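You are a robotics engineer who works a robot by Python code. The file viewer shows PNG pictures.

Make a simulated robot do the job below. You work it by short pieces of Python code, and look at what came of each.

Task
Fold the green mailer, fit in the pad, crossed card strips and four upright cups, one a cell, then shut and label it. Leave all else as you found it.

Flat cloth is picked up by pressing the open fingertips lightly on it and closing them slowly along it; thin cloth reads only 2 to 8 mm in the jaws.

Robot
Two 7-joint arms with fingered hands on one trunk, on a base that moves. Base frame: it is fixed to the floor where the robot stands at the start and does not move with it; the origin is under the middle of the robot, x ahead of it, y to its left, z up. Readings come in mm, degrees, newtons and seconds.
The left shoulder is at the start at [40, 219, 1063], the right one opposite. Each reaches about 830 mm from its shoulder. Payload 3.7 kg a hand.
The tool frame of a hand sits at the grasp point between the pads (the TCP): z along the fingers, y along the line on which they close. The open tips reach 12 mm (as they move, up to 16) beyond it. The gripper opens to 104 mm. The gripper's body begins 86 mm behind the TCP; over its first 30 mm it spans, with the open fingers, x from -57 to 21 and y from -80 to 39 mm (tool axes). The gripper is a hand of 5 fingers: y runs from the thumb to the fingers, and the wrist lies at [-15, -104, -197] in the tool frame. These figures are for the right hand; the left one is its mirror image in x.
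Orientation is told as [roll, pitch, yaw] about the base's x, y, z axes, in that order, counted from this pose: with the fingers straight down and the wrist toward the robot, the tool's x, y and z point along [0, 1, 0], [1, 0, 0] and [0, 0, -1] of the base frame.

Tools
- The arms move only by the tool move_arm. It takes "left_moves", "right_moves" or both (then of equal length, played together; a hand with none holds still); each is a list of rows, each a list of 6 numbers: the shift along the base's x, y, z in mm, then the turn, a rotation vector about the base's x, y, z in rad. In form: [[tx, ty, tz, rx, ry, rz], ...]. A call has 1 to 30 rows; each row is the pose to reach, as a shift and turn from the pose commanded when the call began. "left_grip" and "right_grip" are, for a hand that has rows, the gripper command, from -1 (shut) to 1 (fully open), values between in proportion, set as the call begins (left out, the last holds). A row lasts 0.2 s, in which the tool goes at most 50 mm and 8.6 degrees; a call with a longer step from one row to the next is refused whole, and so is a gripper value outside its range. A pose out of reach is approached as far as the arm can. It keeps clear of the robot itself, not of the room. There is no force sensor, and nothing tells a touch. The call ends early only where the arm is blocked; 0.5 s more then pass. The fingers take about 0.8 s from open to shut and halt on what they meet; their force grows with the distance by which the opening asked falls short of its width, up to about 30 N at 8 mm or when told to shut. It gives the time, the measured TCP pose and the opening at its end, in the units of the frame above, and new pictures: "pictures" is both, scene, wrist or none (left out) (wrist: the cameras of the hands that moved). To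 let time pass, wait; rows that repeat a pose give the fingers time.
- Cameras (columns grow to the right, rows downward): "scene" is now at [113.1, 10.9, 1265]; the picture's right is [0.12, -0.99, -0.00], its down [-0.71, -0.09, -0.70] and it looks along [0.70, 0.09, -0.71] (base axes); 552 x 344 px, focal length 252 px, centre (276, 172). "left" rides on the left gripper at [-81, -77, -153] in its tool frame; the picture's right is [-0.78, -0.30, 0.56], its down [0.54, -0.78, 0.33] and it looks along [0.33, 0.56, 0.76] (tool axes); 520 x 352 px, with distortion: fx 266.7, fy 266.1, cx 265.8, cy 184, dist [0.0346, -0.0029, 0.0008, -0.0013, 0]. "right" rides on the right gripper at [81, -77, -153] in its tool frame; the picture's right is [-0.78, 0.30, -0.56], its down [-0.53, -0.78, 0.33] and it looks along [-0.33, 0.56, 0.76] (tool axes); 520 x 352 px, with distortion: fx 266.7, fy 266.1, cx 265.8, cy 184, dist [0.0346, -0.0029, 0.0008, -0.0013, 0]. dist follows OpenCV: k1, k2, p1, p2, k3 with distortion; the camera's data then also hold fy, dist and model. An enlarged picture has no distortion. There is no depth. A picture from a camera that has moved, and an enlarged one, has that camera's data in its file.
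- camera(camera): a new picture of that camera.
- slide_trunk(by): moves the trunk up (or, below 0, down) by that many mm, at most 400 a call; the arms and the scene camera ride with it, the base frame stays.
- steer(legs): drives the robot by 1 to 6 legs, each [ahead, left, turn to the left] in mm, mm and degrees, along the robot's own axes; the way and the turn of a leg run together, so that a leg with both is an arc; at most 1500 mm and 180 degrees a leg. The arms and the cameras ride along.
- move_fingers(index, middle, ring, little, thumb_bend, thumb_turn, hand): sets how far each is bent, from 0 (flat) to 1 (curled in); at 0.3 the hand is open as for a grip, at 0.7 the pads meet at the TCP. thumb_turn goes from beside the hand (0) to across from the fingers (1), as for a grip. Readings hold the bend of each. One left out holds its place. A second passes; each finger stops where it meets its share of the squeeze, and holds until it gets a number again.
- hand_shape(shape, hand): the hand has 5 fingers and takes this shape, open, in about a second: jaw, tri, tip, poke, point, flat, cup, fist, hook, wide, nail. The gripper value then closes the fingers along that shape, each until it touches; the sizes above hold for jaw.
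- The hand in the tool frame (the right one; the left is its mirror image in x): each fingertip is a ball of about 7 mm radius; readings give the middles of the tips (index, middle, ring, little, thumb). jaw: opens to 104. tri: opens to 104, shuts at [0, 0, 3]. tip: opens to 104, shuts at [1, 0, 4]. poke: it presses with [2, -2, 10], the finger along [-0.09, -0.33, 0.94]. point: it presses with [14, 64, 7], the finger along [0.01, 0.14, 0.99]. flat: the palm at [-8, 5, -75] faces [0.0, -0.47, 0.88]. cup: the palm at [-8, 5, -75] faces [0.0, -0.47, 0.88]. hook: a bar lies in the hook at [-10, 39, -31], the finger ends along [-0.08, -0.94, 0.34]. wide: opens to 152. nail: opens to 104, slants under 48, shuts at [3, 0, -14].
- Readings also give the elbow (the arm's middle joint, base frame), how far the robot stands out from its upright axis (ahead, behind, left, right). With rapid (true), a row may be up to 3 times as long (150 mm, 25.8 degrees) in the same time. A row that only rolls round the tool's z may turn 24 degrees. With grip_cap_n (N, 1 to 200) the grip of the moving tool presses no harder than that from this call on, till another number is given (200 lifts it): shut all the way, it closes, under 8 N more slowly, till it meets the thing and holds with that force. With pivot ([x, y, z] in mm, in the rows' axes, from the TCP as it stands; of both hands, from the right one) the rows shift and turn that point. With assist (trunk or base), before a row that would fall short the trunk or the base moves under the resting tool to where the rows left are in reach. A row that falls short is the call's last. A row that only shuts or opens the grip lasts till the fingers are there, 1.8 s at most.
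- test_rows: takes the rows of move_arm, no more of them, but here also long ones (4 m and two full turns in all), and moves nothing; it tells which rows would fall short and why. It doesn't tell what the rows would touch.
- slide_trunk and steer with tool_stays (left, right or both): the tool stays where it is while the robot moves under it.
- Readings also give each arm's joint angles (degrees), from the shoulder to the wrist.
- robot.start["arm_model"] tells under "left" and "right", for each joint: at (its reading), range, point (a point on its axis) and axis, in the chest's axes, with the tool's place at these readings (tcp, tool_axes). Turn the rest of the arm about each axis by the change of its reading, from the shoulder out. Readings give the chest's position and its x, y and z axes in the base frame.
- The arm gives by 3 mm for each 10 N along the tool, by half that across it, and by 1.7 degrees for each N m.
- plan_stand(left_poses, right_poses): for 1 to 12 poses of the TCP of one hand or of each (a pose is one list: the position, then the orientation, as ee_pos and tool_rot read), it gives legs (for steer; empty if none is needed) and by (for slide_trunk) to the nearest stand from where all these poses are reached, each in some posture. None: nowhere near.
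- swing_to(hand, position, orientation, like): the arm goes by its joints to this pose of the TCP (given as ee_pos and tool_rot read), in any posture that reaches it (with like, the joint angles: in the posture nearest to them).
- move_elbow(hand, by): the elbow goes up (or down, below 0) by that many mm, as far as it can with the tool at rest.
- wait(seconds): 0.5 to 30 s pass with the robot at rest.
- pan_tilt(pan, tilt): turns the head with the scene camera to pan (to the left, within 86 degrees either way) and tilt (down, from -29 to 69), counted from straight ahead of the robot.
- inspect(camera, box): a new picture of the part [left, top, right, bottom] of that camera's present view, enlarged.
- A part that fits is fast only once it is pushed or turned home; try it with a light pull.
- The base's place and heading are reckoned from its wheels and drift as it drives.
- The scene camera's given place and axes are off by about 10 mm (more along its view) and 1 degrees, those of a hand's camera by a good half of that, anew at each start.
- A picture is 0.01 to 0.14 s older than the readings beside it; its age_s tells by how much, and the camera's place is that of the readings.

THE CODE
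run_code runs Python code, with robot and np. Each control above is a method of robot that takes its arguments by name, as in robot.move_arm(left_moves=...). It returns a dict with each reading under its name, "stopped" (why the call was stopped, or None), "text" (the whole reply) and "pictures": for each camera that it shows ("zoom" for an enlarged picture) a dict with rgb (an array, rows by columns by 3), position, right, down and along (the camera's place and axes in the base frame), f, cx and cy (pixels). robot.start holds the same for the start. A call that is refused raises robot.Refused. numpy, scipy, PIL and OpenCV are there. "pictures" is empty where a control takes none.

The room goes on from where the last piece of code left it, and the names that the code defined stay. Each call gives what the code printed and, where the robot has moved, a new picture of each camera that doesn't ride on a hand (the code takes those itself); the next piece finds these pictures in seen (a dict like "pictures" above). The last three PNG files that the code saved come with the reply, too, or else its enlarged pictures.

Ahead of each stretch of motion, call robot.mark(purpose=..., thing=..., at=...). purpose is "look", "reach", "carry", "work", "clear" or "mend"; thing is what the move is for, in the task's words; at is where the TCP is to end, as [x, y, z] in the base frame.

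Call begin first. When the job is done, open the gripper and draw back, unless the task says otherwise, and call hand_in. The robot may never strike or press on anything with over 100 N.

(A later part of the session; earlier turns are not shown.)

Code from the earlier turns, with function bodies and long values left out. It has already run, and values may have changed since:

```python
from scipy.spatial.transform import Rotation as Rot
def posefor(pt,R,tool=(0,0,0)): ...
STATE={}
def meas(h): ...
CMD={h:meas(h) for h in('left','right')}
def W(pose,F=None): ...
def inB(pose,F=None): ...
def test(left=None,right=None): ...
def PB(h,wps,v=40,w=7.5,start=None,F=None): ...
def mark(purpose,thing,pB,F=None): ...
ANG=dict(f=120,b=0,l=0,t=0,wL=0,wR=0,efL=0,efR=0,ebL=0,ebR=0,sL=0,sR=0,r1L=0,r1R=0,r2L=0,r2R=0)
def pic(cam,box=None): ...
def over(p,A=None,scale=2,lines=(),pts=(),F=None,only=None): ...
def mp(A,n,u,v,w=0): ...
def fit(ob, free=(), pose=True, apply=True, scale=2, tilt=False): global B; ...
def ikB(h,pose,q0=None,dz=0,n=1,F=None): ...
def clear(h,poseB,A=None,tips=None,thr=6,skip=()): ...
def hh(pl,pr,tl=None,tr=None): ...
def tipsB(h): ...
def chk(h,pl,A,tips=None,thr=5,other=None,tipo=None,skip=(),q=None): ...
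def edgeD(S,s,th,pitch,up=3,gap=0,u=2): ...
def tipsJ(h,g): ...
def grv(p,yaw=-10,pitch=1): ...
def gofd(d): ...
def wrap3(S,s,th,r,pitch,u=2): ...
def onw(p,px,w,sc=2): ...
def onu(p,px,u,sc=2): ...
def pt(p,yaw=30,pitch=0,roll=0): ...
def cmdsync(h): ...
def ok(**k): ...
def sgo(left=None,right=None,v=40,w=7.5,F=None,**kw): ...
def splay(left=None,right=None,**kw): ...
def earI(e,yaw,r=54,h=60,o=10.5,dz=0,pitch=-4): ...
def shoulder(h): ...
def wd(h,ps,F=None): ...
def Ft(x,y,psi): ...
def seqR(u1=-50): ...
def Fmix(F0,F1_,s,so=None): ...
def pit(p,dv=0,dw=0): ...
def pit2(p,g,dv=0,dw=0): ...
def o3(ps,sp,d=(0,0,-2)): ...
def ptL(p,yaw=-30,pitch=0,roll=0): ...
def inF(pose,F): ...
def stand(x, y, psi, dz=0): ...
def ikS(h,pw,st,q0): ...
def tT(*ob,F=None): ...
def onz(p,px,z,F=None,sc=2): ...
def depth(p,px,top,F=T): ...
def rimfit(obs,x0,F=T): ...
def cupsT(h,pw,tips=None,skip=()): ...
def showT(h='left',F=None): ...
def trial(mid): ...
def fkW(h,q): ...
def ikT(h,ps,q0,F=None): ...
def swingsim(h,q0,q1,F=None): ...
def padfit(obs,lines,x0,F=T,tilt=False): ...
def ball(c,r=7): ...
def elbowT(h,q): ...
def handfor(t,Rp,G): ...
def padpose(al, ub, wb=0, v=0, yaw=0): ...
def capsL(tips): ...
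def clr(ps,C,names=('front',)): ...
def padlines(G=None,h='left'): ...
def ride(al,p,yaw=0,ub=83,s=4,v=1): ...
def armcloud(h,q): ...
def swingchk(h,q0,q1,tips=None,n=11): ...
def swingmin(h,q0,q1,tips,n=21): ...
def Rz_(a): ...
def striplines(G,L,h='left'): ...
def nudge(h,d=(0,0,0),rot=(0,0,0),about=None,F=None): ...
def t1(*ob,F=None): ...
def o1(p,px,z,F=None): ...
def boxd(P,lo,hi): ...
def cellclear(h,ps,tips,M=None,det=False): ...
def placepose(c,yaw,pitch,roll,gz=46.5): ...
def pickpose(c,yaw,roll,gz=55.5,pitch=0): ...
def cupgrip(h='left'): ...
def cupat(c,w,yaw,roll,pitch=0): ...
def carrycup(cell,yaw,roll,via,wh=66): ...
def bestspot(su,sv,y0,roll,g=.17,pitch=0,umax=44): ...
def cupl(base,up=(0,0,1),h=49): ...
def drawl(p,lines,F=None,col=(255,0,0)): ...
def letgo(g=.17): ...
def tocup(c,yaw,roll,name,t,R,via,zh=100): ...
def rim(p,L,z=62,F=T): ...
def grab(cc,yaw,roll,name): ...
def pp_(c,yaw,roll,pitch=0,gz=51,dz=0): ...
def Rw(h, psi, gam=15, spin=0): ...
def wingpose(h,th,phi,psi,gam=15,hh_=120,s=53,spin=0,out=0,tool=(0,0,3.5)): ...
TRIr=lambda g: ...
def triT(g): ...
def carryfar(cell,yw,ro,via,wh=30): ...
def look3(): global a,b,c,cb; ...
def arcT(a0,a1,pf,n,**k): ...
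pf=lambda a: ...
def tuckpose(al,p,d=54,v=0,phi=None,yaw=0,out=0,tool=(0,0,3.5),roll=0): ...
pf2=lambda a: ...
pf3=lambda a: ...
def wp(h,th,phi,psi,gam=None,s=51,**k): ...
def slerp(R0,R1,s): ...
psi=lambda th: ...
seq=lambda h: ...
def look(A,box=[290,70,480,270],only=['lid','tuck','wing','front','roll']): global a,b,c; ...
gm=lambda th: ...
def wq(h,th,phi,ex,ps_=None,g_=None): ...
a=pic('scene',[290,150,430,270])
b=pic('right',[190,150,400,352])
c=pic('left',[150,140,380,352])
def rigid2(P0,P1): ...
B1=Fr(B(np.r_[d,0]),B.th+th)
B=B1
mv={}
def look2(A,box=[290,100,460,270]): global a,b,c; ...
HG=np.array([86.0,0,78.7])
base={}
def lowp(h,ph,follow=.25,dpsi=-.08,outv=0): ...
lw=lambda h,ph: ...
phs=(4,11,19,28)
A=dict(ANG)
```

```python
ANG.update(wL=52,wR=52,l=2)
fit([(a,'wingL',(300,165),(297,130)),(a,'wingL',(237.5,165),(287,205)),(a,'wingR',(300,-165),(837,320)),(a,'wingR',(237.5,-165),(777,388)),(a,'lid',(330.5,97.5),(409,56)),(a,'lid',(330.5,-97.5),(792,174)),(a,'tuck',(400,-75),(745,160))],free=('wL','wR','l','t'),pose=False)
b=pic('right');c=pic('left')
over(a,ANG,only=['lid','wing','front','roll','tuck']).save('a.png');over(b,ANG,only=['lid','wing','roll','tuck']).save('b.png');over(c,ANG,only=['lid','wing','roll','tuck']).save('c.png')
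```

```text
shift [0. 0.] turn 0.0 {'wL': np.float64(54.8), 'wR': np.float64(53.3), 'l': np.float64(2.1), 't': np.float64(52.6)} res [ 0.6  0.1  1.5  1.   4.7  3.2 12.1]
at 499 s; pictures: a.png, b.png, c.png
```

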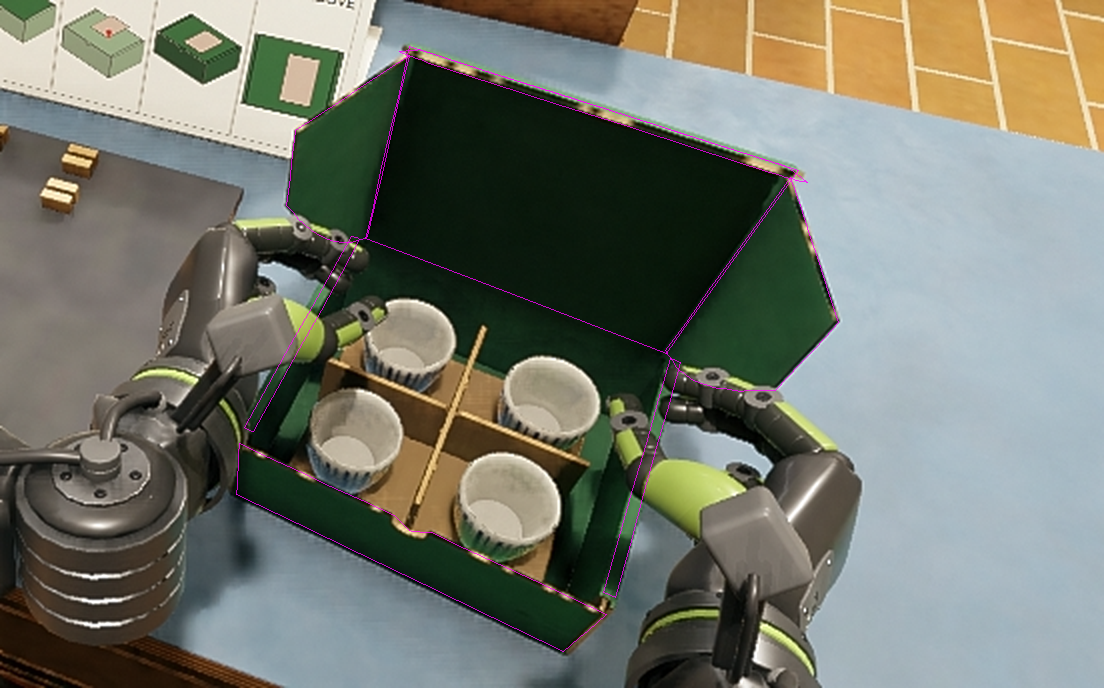

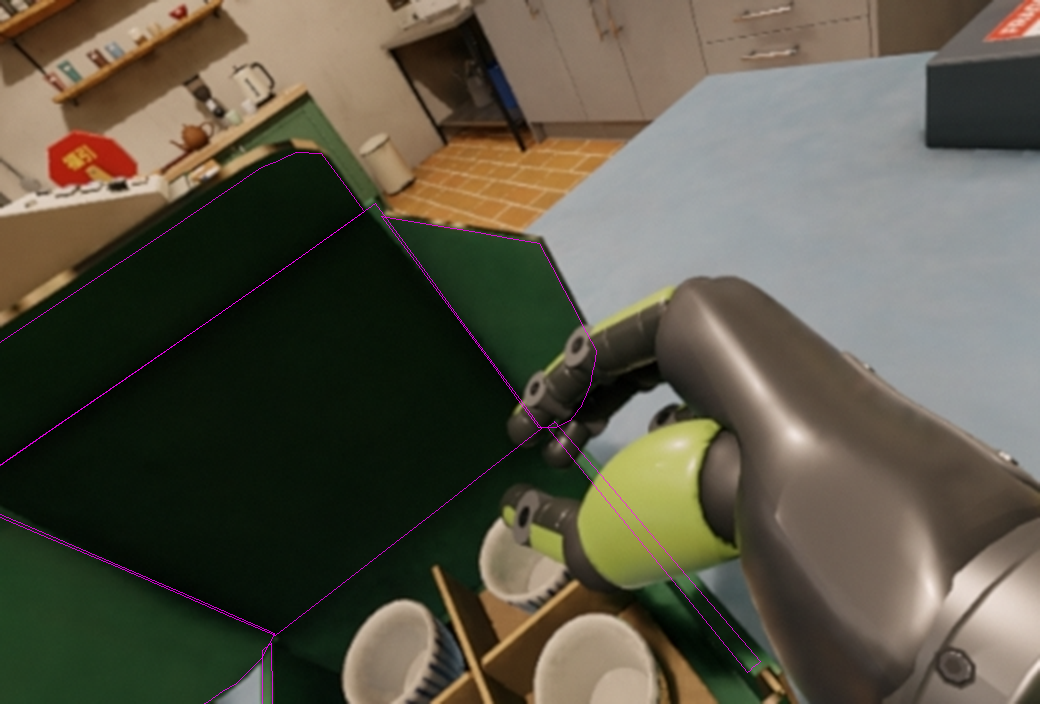

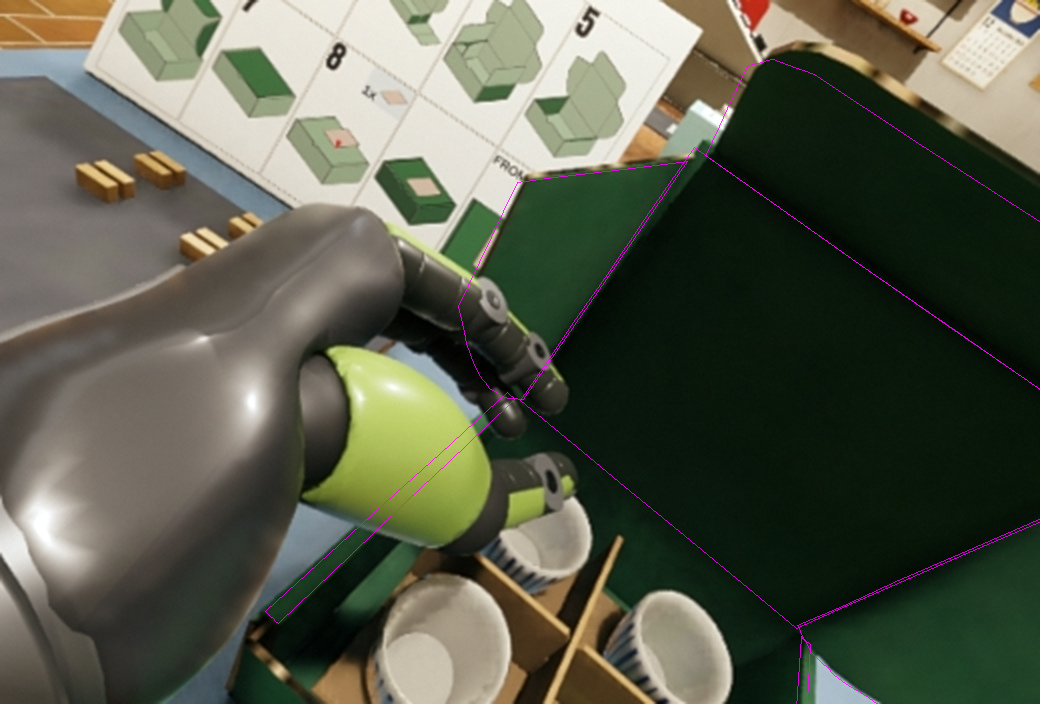

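```python
ph0=ANG['l']+ANG['b']-90
PW={h:wp(h,ANG['wL' if h=='left' else 'wR'],ph0,47,30,s=53) for h in('left','right')}
apr={}
for h in PW:
    s_=1 if h=='left' else -1;p,R=inB(CMD[h]);q_,Rq=PW[h]
    apr[h]=PB(h,[(np.array([-16,s_*122,190.]),slerp(R,Rq,.6)),(q_-Rq[:,2]*40,Rq,25),(q_-Rq[:,2]*18,Rq,20),(q_,Rq,14)],35,7)
    qq=chk(h,apr[h],ANG,triT(-.45) if h=='left' else TRIr(-.45),8)
def fl(h,th,ph,ex):
    # wing at th, lid at ph; the hand follows the lid by a fifth
    s_=1 if h=='left' else -1;S='L' if h=='left' else 'R'
    A=dict(ANG);A['l']=ph+90-ANG['b'];A['w'+S]=th
    ps_=47+(th-54)*13/43-.08*(ph-ph0)
    R=Rot.from_euler('y',-(ph-ph0)*.19,degrees=True).as_matrix()@Rw(h,ps_,30)
    return posefor(mp(A,'wing'+S,165+120,s_*(96.5+53),-1.25)+[0,-s_*ex,0],R,(0,0,3.5))
SEQ=[(64,ph0,2),(76,ph0,4),(88,ph0,6),(97,ph0,7),(97,10,7),(97,19,7),(97,28,7),(97,37,7),(97,46,7),(97,53,7)]
print(test(**{h:apr[h]+[W(fl(h,*x),B) for x in SEQ] for h in apr})[:100])
for h in apr:
    qq=np.array(STATE[h+'_joint angles'])
    for x in SEQ[3::2]:
        ps=fl(h,*x);qq,e=ikB(h,ps,qq);A=dict(ANG);A.update(l=x[1],wL=97,wR=97)
        print(h,x,ps[0].round(),qq.round(),round(e,1),[k for k in clear(h,ps,A,triT(-.95) if h=='left' else TRIr(-.95),12) if not k.startswith('wing')],hh(fl('left',*x),fl('right',*x),triT(-.95),TRIr(-.95)))
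```

```text
left 6 end q [ 55.  47. -76. 123.   2. -65. 146.]
1 [ -10. -135.  201.] 2 []  345
2 [   5. -151.  216.] 3 []  364
right 6 end q [ 35.  50. -59. 134.  -8. -84. 146.]
every row is in reach
left fingertips at the last pose, as now bent (base frame): [[601.0, 264.0, 92
left (97, np.float64(2.3925126606136047), 7) [ 26.  86. 198.] [ 51.  30. -74. 123.  -8. -91. 148.] 0.0 [] wrist-wrist 65
left (97, 19, 7) [ -6.  86. 177.] [ 46.  33. -79. 126. -18. -90. 152.] 0.0 [] wrist-wrist 74
left (97, 37, 7) [-31.  86. 144.] [ 40.  36. -84. 126. -29. -86. 157.] 0.1 [] wrist-wrist 85
left (97, 53, 7) [-44.  86. 110.] [ 36.  37. -88. 122. -39. -82. 164.] 0.1 ['tuck-th 10'] wrist-wrist 94
right (97, np.float64(2.3925126606136047), 7) [ 26. -86. 198.] [  37.   29.  -63.  129.  -21. -108.  144.] 0.0 [] wrist-wrist 65
right (97, 19, 7) [ -6. -86. 177.] [  32.   31.  -69.  131.  -30. -106.  148.] 0.0 [] wrist-wrist 74
right (97, 37, 7) [-31. -86. 144.] [  27.   33.  -76.  129.  -40. -103.  154.] 0.1 [] wrist-wrist 85
right (97, 53, 7) [-44. -86. 110.] [ 24.  34. -80. 124. -48. -99. 161.] 0.0 ['tuck-th 10'] wrist-wrist 94
at 499 s; pictures: scene
```

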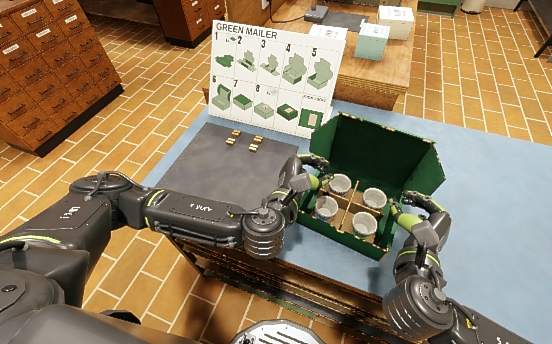

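```python
for h in PW:
    s_=1 if h=='left' else -1;p,R=inB(CMD[h]);q_,Rq=PW[h]
    apr[h]=PB(h,[(np.array([-10,s_*120,188.]),slerp(R,Rq,.6)),(q_-Rq[:,2]*32+[0,0,-4],Rq,22),(q_-Rq[:,2]*16+[0,0,-2],Rq,18),(q_,Rq,14)],32,7)
    qq=chk(h,apr[h],ANG,triT(-.45) if h=='left' else TRIr(-.45),6)
mark('mend','pinch the lid\'s side wings again',PW['left'][0])
splay(**apr,lg=-.45,rg=-.45)
assert all(np.linalg.norm(meas(h)[0]-CMD[h][0])<4.5 for h in PW)
splay(left=[CMD['left']],right=[CMD['right']],lg=-1,rg=-1,grip_cap_n=15)
print(tipsB('left')[[0,1,4]],tipsB('right')[[0,1,4]])
look2(ANG)
```

```text
1 [ -8. 125. 191.] 0 ['wingL-t0 6']  109
left 6 end q [ 55.  47. -76. 123.   2. -65. 146.]
1 [  -5. -128.  194.] 0 ['wingR-t0 4']  335
right 6 end q [ 37.  51. -61. 134.  -8. -84. 147.]
left tcpB [ 35.6 129.4 200.8] err [-0.5 -0.7  2.2] ang 0.1 open 27.0 bend [0.59, 0.59, 0.95, 0.96, 0.6, 1.0] q [ 56  47 -76 123   2 -65 146]
right tcpB [  37.7 -130.3  200. ] err [0.7 1.  1.4] ang 0.3 open 29.5 bend [0.59, 0.59, 0.95, 0.96, 0.59, 1.0] q [ 37  50 -60 134  -8 -85 146]
left tcpB [ 36.4 130.2 198.9] err [0.3 0.  0.3] ang 0.2 open 0.4 bend [0.7, 0.71, 0.98, 0.99, 0.7, 1.0] q [ 56  47 -76 123   2 -65 146]
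right tcpB [  38.2 -130.4  199.5] err [1.2 0.9 0.9] ang 0.2 open 1.4 bend [0.7, 0.71, 0.96, 0.98, 0.68, 1.0] q [ 37  50 -60 134  -8 -85 146]
[[ 46.  130.4 204. ]
 [ 39.  136.4 189.1]
 [ 32.4 124.2 198.6]] [[  47.5 -129.8  206. ]
 [  40.1 -135.2  190.2]
 [  34.  -123.7  197.9]]
at 503 s; pictures: scene, a.png, b.png, c.png
```

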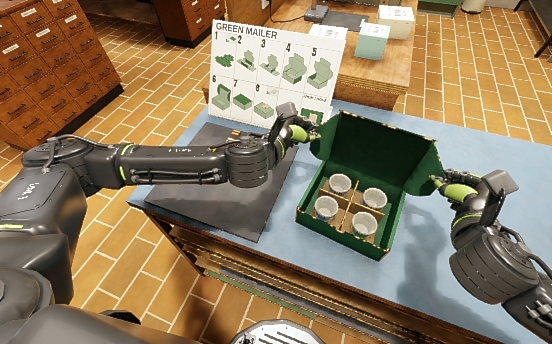

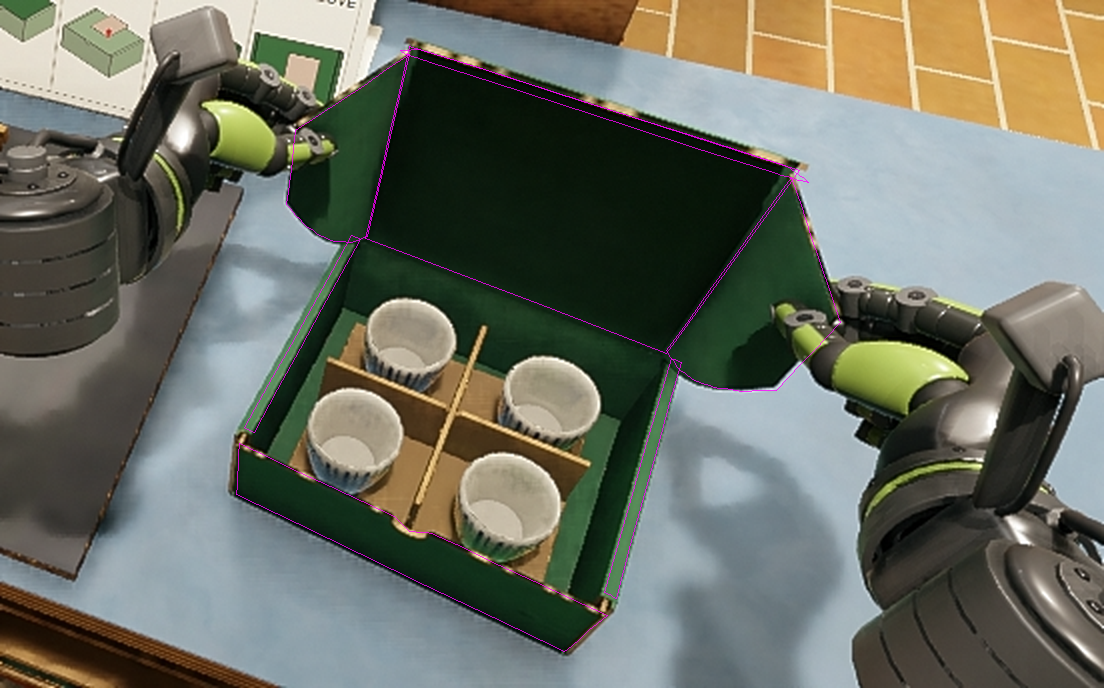

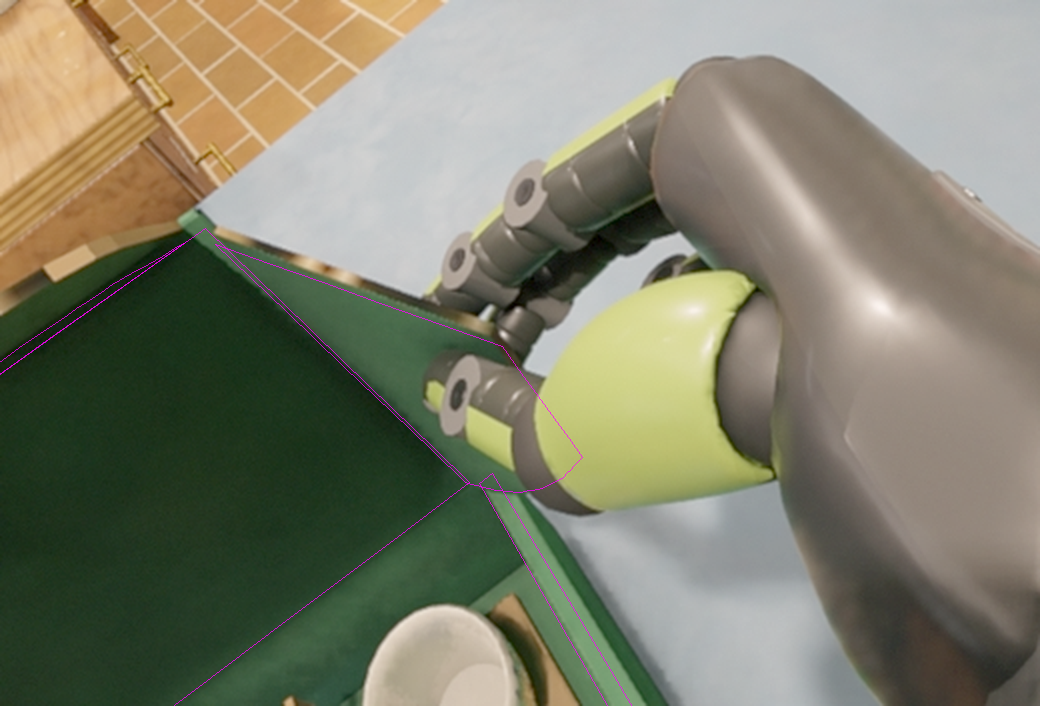

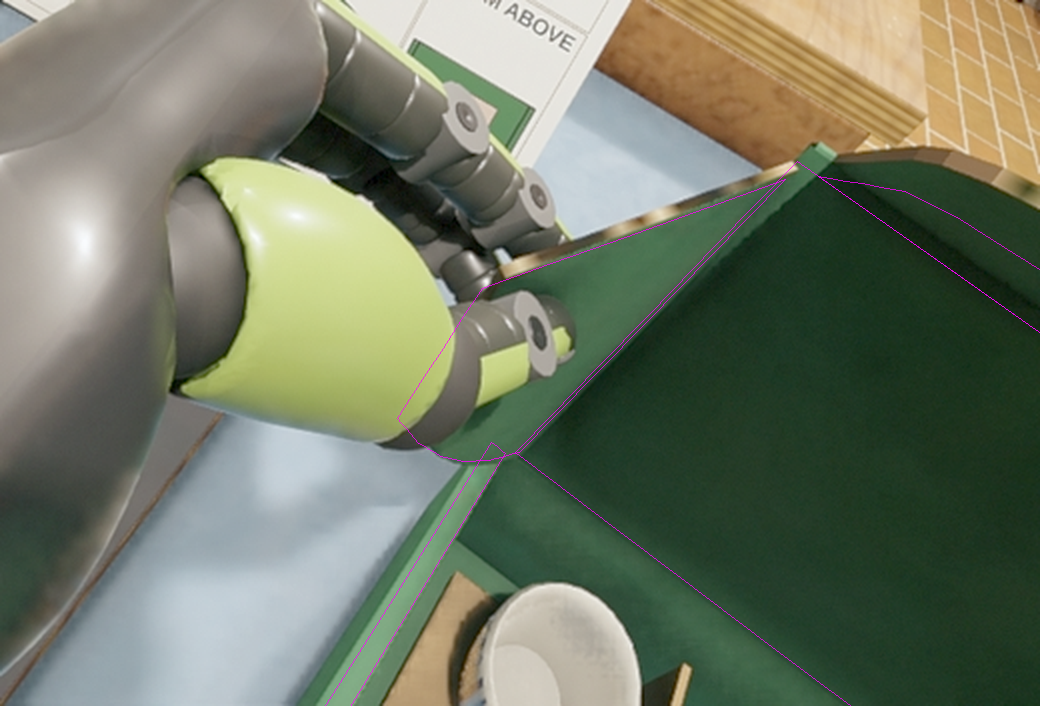

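```python
mark('work','fold the lid\'s side wings in',fl('left',97,ph0,7)[0])
splay(**{h:[W(fl(h,*x),B) for x in SEQ[:4]] for h in PW})
print(tipsB('left')[[0,1,4]],tipsB('right')[[0,1,4]])
A=dict(ANG);A.update(wL=97,wR=97,l=1);look2(A)
```

```text
left tcpB [ 26.   94.7 200.7] err [0.4 8.9 2.6] ang 2.0 open 0.4 bend [0.66, 0.7, 1.0, 1.0, 0.7, 1.0] q [ 54  31 -78 123  -7 -93 151]
right tcpB [ 27.5 -91.6 198.3] err [ 1.9 -5.8  0.2] ang 1.9 open 0.2 bend [0.64, 0.7, 1.0, 1.0, 0.69, 1.0] q [  37   29  -63  128  -22 -109  144]
[[ 37.4  99.7 205.1]
 [ 28.6 100.7 191.1]
 [ 25.3  85.4 202.1]] [[ 41.2 -96.3 204.3]
 [ 29.4 -97.3 188. ]
 [ 26.3 -81.9 199.9]]
at 504 s; pictures: scene, a.png, b.png, c.png
```

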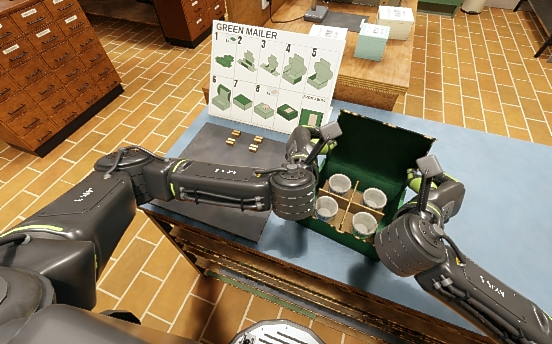

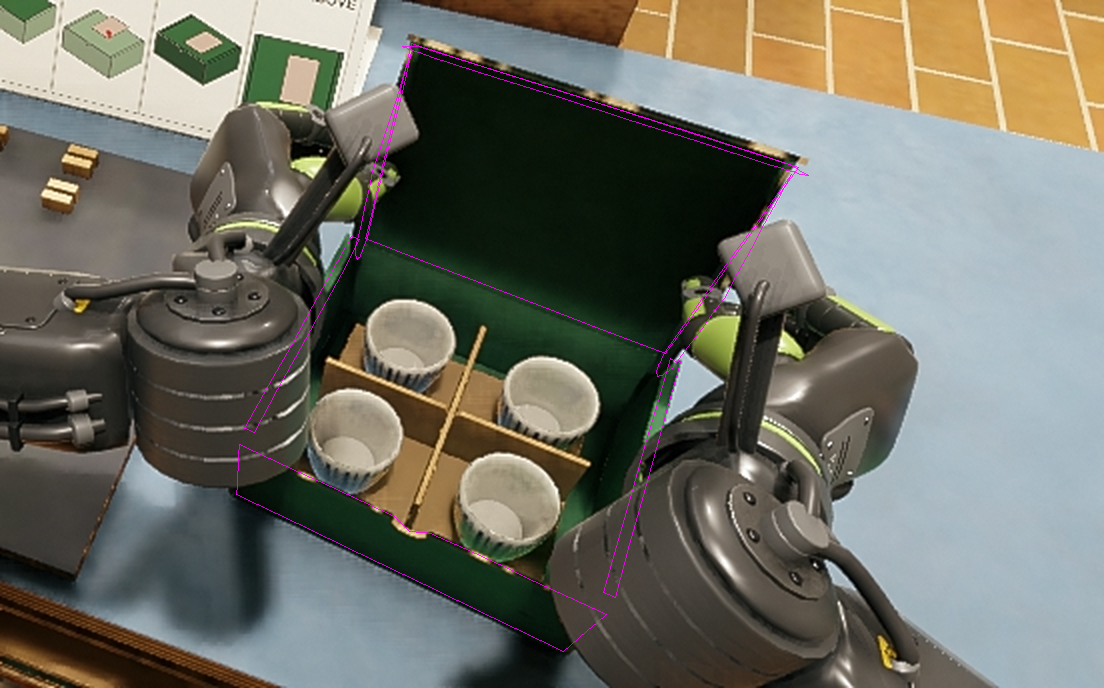

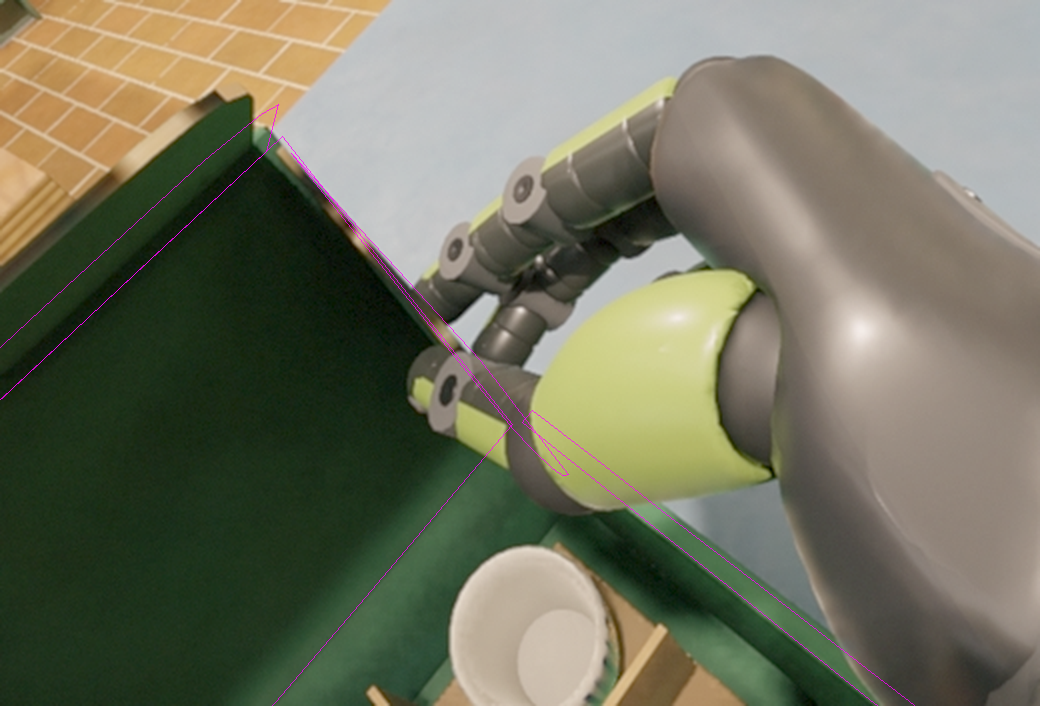

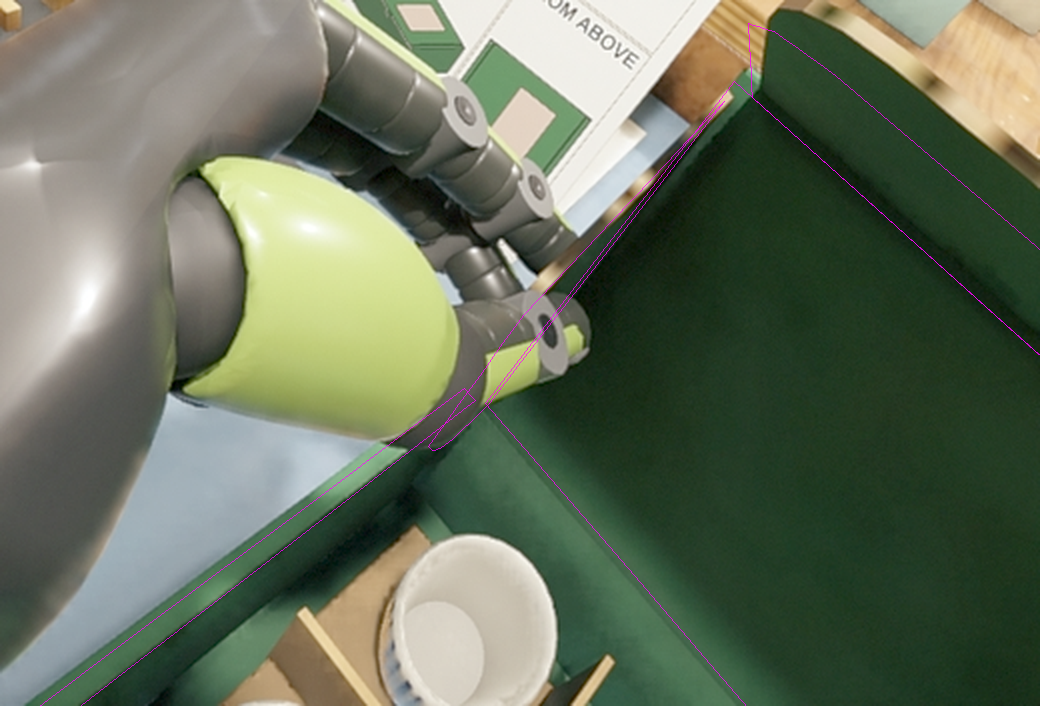

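```python
mark('work','lower the lid, wings into the box',fl('left',97,53,10)[0])
EX={'left':11,'right':9}
splay(**{h:[W(fl(h,97,ph,EX[h]-k),B) for ph,k in((4,1),(10,0),(18,0),(27,0))] for h in PW},grip_cap_n=20)
print(tipsB('left')[[0,1,4]],tipsB('right')[[0,1,4]])
A=dict(ANG);A.update(wL=97,wR=97,l=24);look2(A)
```

```text
left tcpB [-15.8  90.6 166.9] err [2.5 8.7 3.7] ang 2.8 open 0.0 bend [0.62, 0.69, 1.0, 1.0, 0.71, 1.0] q [ 42  33 -80 126 -24 -91 154]
right tcpB [-18.8 -89.6 165.8] err [-0.5 -5.7  2.6] ang 2.3 open 2.7 bend [0.64, 0.71, 1.0, 1.0, 0.69, 1.0] q [  19   27  -61  130  -42 -101  141]
[[ -0.4  96.3 174.5]
 [-10.6  97.6 159.1]
 [-15.6  83.2 166.6]] [[ -5.3 -96.1 171.6]
 [-19.7 -95.1 153.7]
 [-20.9 -82.  165.8]]
at 505 s; pictures: scene, a.png, b.png, c.png
```

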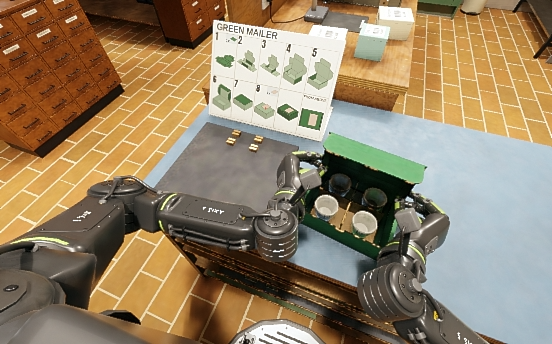

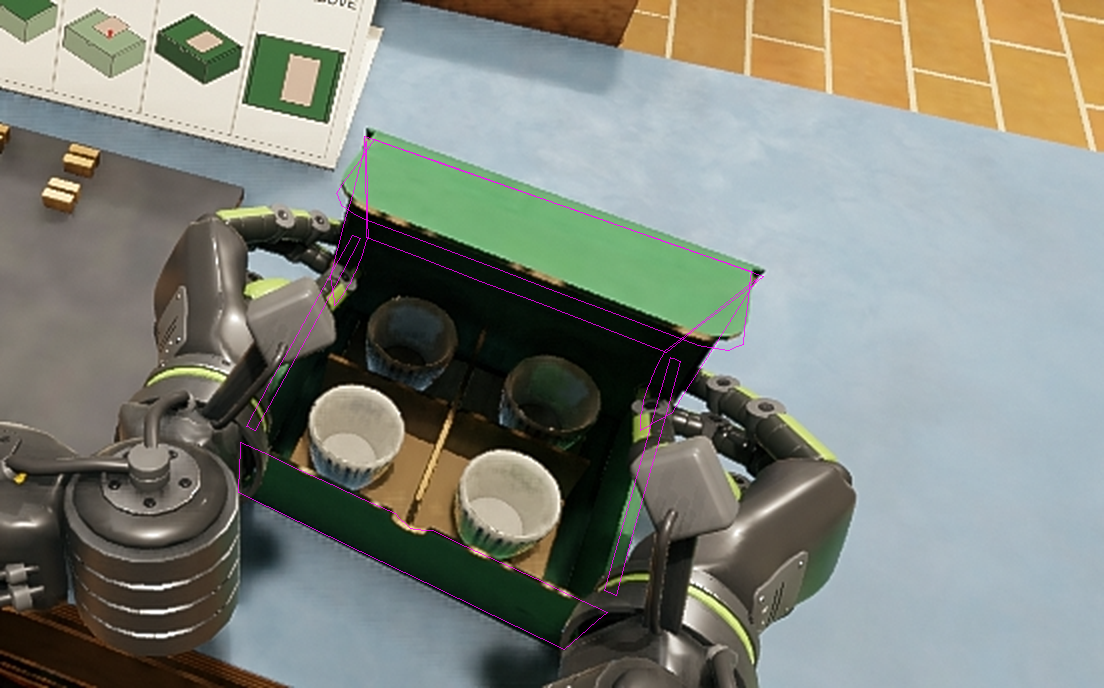

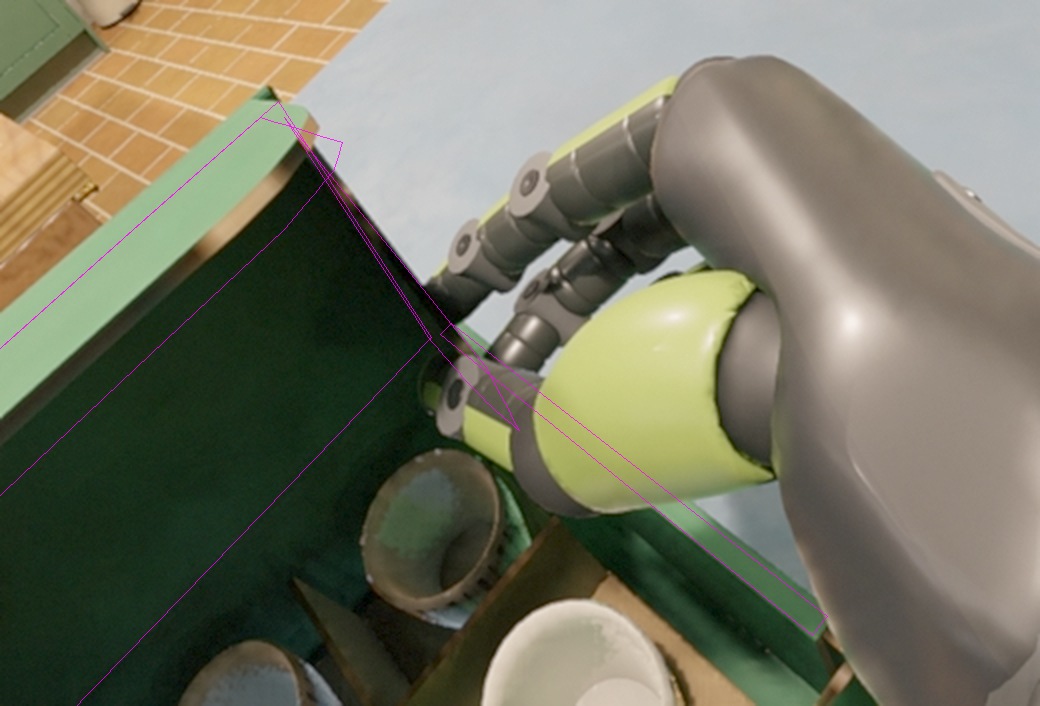

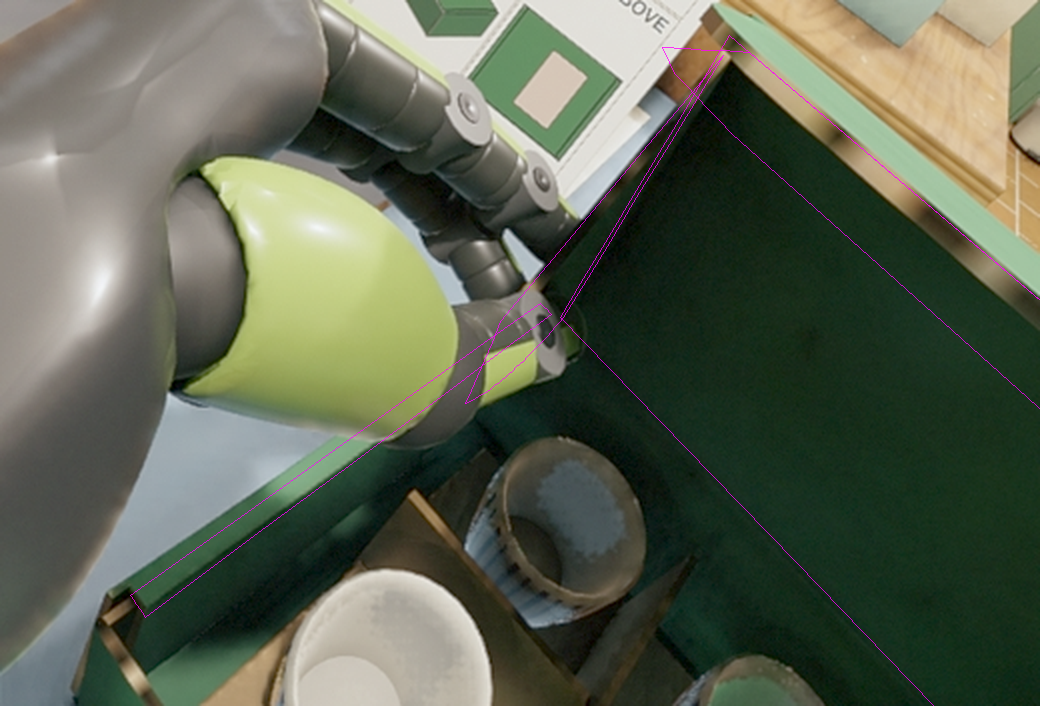

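```python
splay(**{h:[W(fl(h,97,ph,EX[h]),B) for ph in (33,41,48,54)] for h in PW})
print(tipsB('left')[[0,1,4]],tipsB('right')[[0,1,4]])
A=dict(ANG);A.update(wL=97,wR=97,l=50,t=50);look2(A,[290,130,440,280])
```

```text
left tcpB [-43.7  87.1 109.6] err [1.3 5.1 1.8] ang 2.4 open 0.4 bend [0.6, 0.7, 1.0, 1.0, 0.71, 1.0] q [ 28  35 -80 120 -43 -80 160]
right tcpB [-44.1 -86.9 110.1] err [ 0.9 -2.9  2.3] ang 2.1 open 1.4 bend [0.63, 0.71, 1.0, 1.0, 0.68, 1.0] q [ 12  30 -68 123 -55 -92 155]
[[-28.   93.9 119.9]
 [-39.5  93.4 102.9]
 [-43.6  78.7 110.7]] [[-30.4 -91.9 118.1]
 [-40.6 -91.3 104.1]
 [-45.8 -75.9 110.6]]
at 507 s; pictures: scene, a.png, b.png, c.png
```

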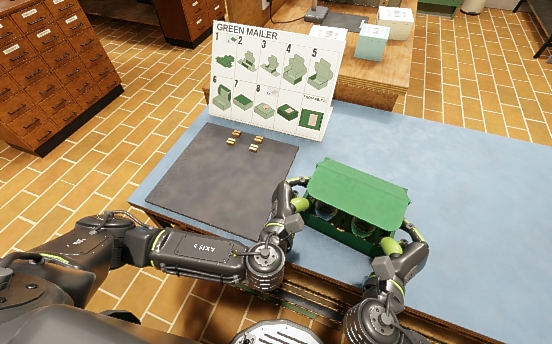

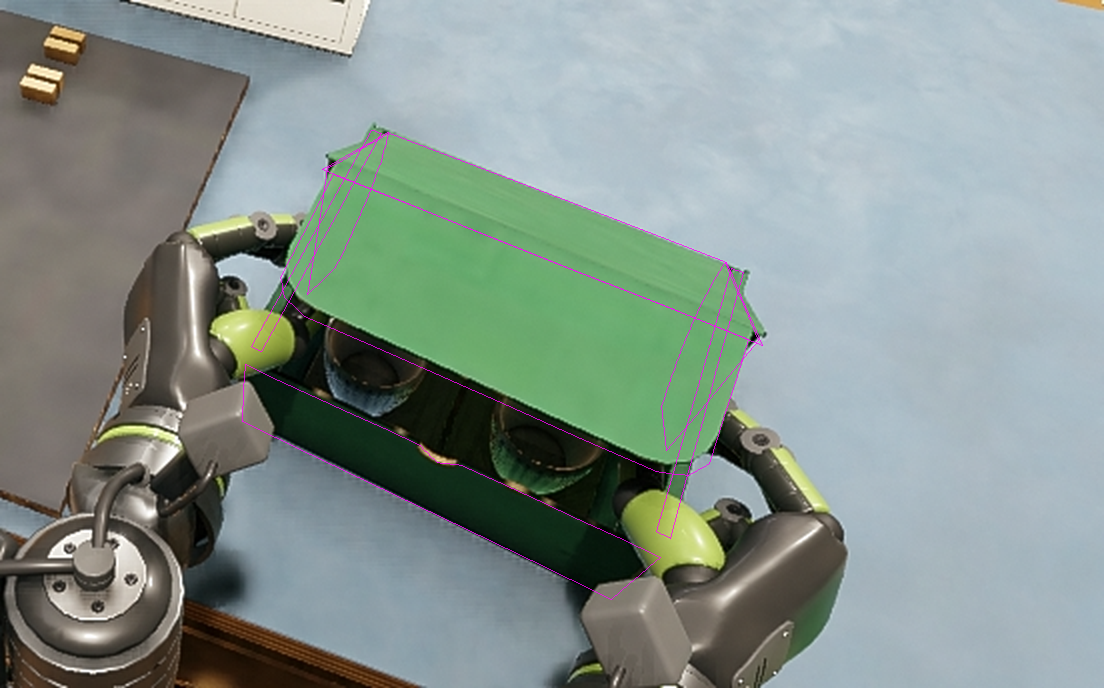

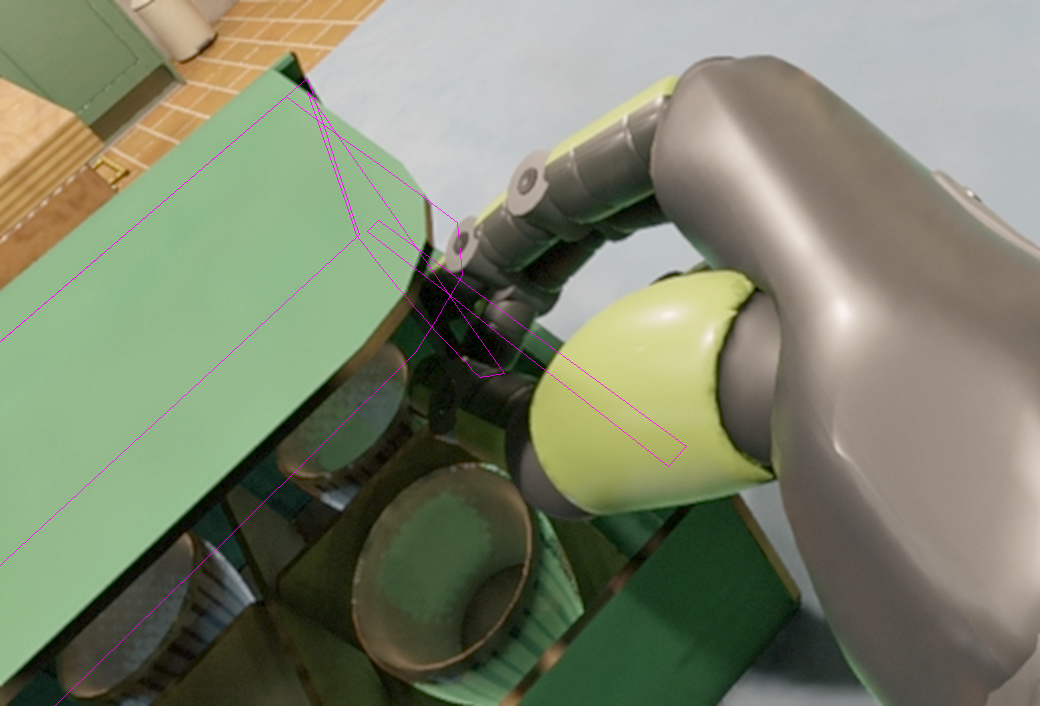

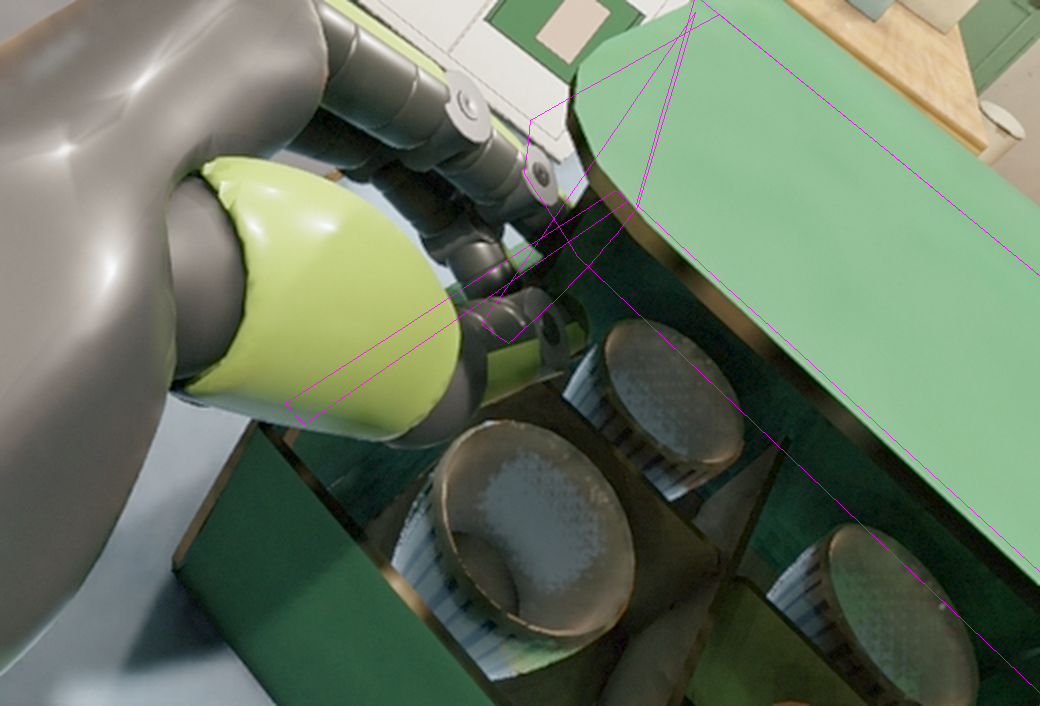

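```python
mark('work','lower the lid, wings against the side walls',fl('left',97,59,-4)[0])
splay(**{h:[W(fl(h,97,ph,EX[h]-k),B) for ph,k in ((57,1),(58.5,6),(58.5,12),(58.5,15))] for h in PW})
print(tipsB('left')[[0,1,4]],tipsB('right')[[0,1,4]])
A=dict(ANG);A.update(wL=90,wR=90,l=53,t=50);look2(A,[290,130,440,280])
```

```text
left tcpB [-45.3  97.   99.3] err [1.5 0.  1.6] ang 1.2 open 0.3 bend [0.65, 0.7, 1.0, 1.0, 0.71, 1.0] q [ 25  37 -77 120 -45 -75 160]
right tcpB [-47.  -98.6  98.1] err [-0.2  0.4  0.4] ang 1.1 open 0.0 bend [0.63, 0.75, 1.0, 1.0, 0.7, 1.0] q [ 10  33 -68 123 -55 -90 158]
[[-34.1 101.2 104.4]
 [-40.9 103.8  91.2]
 [-46.1  89.4  98.2]] [[ -33.5 -103.8  106. ]
 [ -54.6  -98.1   88.8]
 [ -48.2  -92.9   99.8]]
at 508 s; pictures: scene, a.png, b.png, c.png
```

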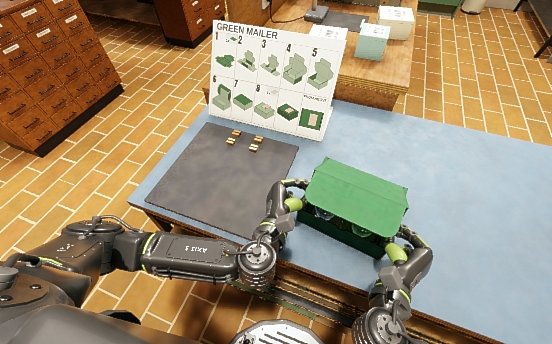

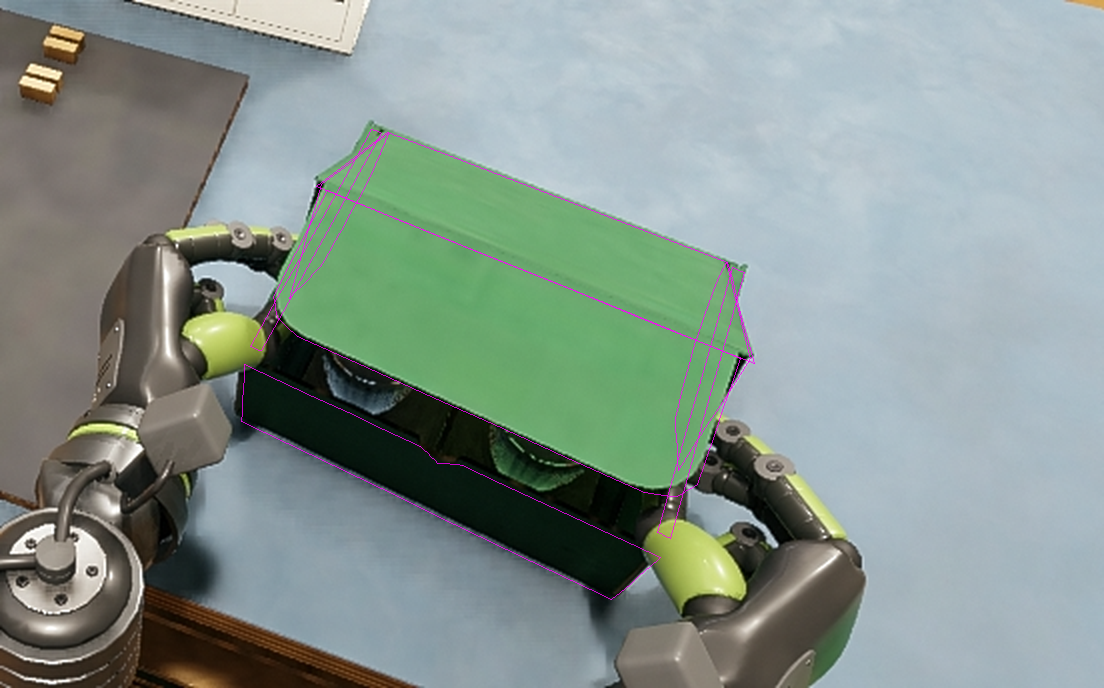

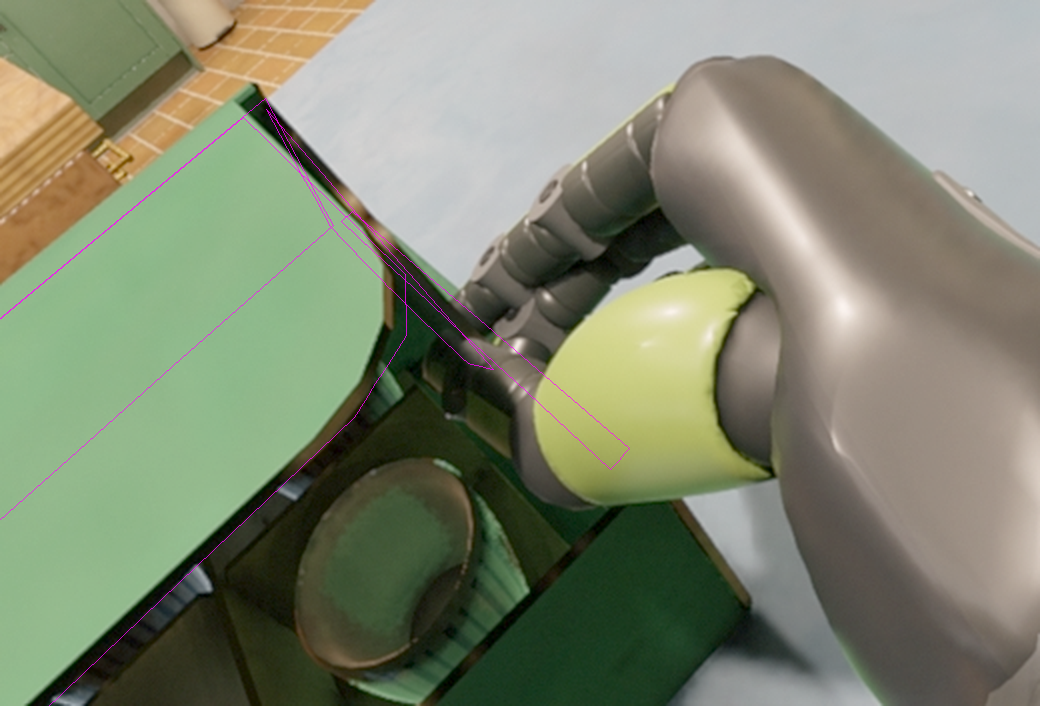

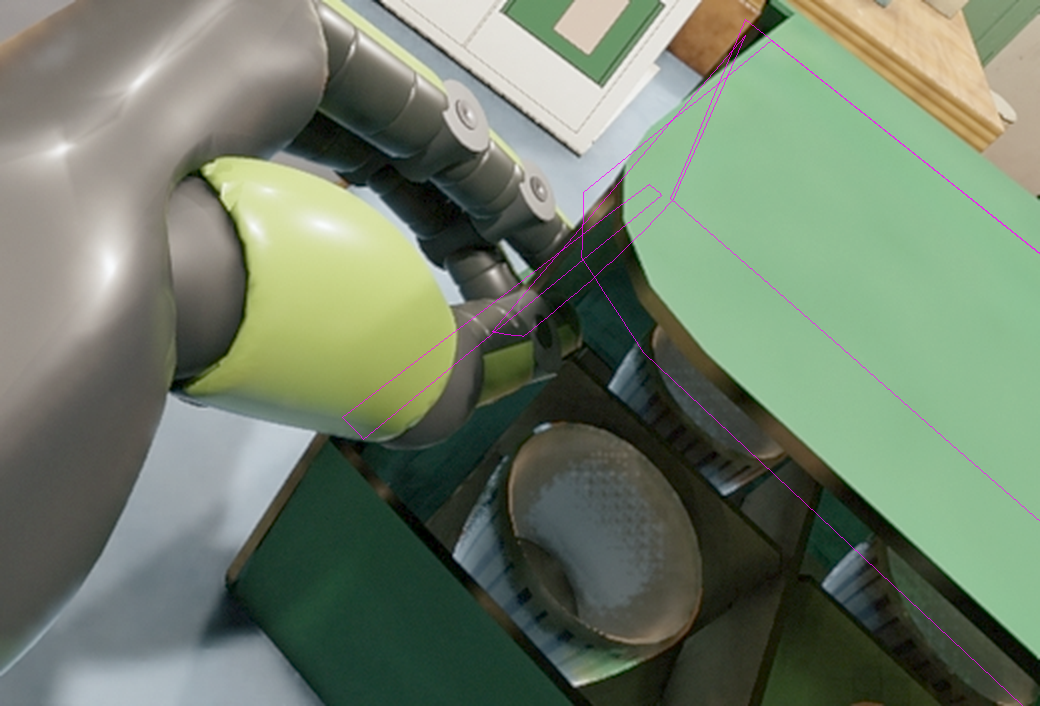

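```python
mv={};A=dict(ANG);A.update(wL=90,wR=90,l=50,t=50)
for h in PW:
    s_=1 if h=='left' else -1;p,R=inB(CMD[h])
    mv[h]=[W((p+[du,s_*dv,dw],R),B) for du,dv,dw in((-2,0,0),(-6,0,1),(-16,2,3),(-30,12,8))]
    chk(h,mv[h],A,triT(-.62) if h=='left' else TRIr(-.62),6)
mark('clear','let go of the lid\'s side wings',inB(mv['left'][-1])[0])
splay(**mv,lg=-.62,rg=-.62)
A.update(l=45);look2(A,[290,130,440,280])
```

```text
0 [-49.  97.  98.] 0 ['wingL-t0 -1', 'wingL-t1 5', 'sideL-t1 5', 'rollL-t1 3']  88
1 [-53.  97.  99.] 0 ['wingL-t0 -1', 'wingL-t1 5', 'sideL-t1 6', 'rollL-t1 4']  91
2 [-63.  99. 101.] 0 ['wingL-t0 1']  97
left 4 end q [ 22.  42. -78. 125. -47. -75. 161.]
0 [-49. -99.  98.] 0 ['wingR-t0 1', 'sideR-t1 5', 'rollR-t1 4']  295
1 [-53. -99.  99.] 0 ['wingR-t0 1', 'rollR-t1 5']  296
2 [ -63. -101.  101.] 0 ['wingR-t0 3']  301
right 4 end q [  7.  37. -70. 128. -58. -91. 158.]
left tcpB [-76.7 108.  107. ] err [ 0.  -1.   1.3] ang 0.3 open 20.8 bend [0.62, 0.62, 0.96, 0.97, 0.62, 1.0] q [ 22  42 -78 126 -47 -76 160]
right tcpB [ -75.2 -109.9  106. ] err [1.6 1.1 0.3] ang 0.3 open 19.5 bend [0.62, 0.63, 0.96, 0.97, 0.63, 1.0] q [  8  37 -70 128 -58 -92 157]
at 510 s; pictures: scene, a.png, b.png, c.png
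```

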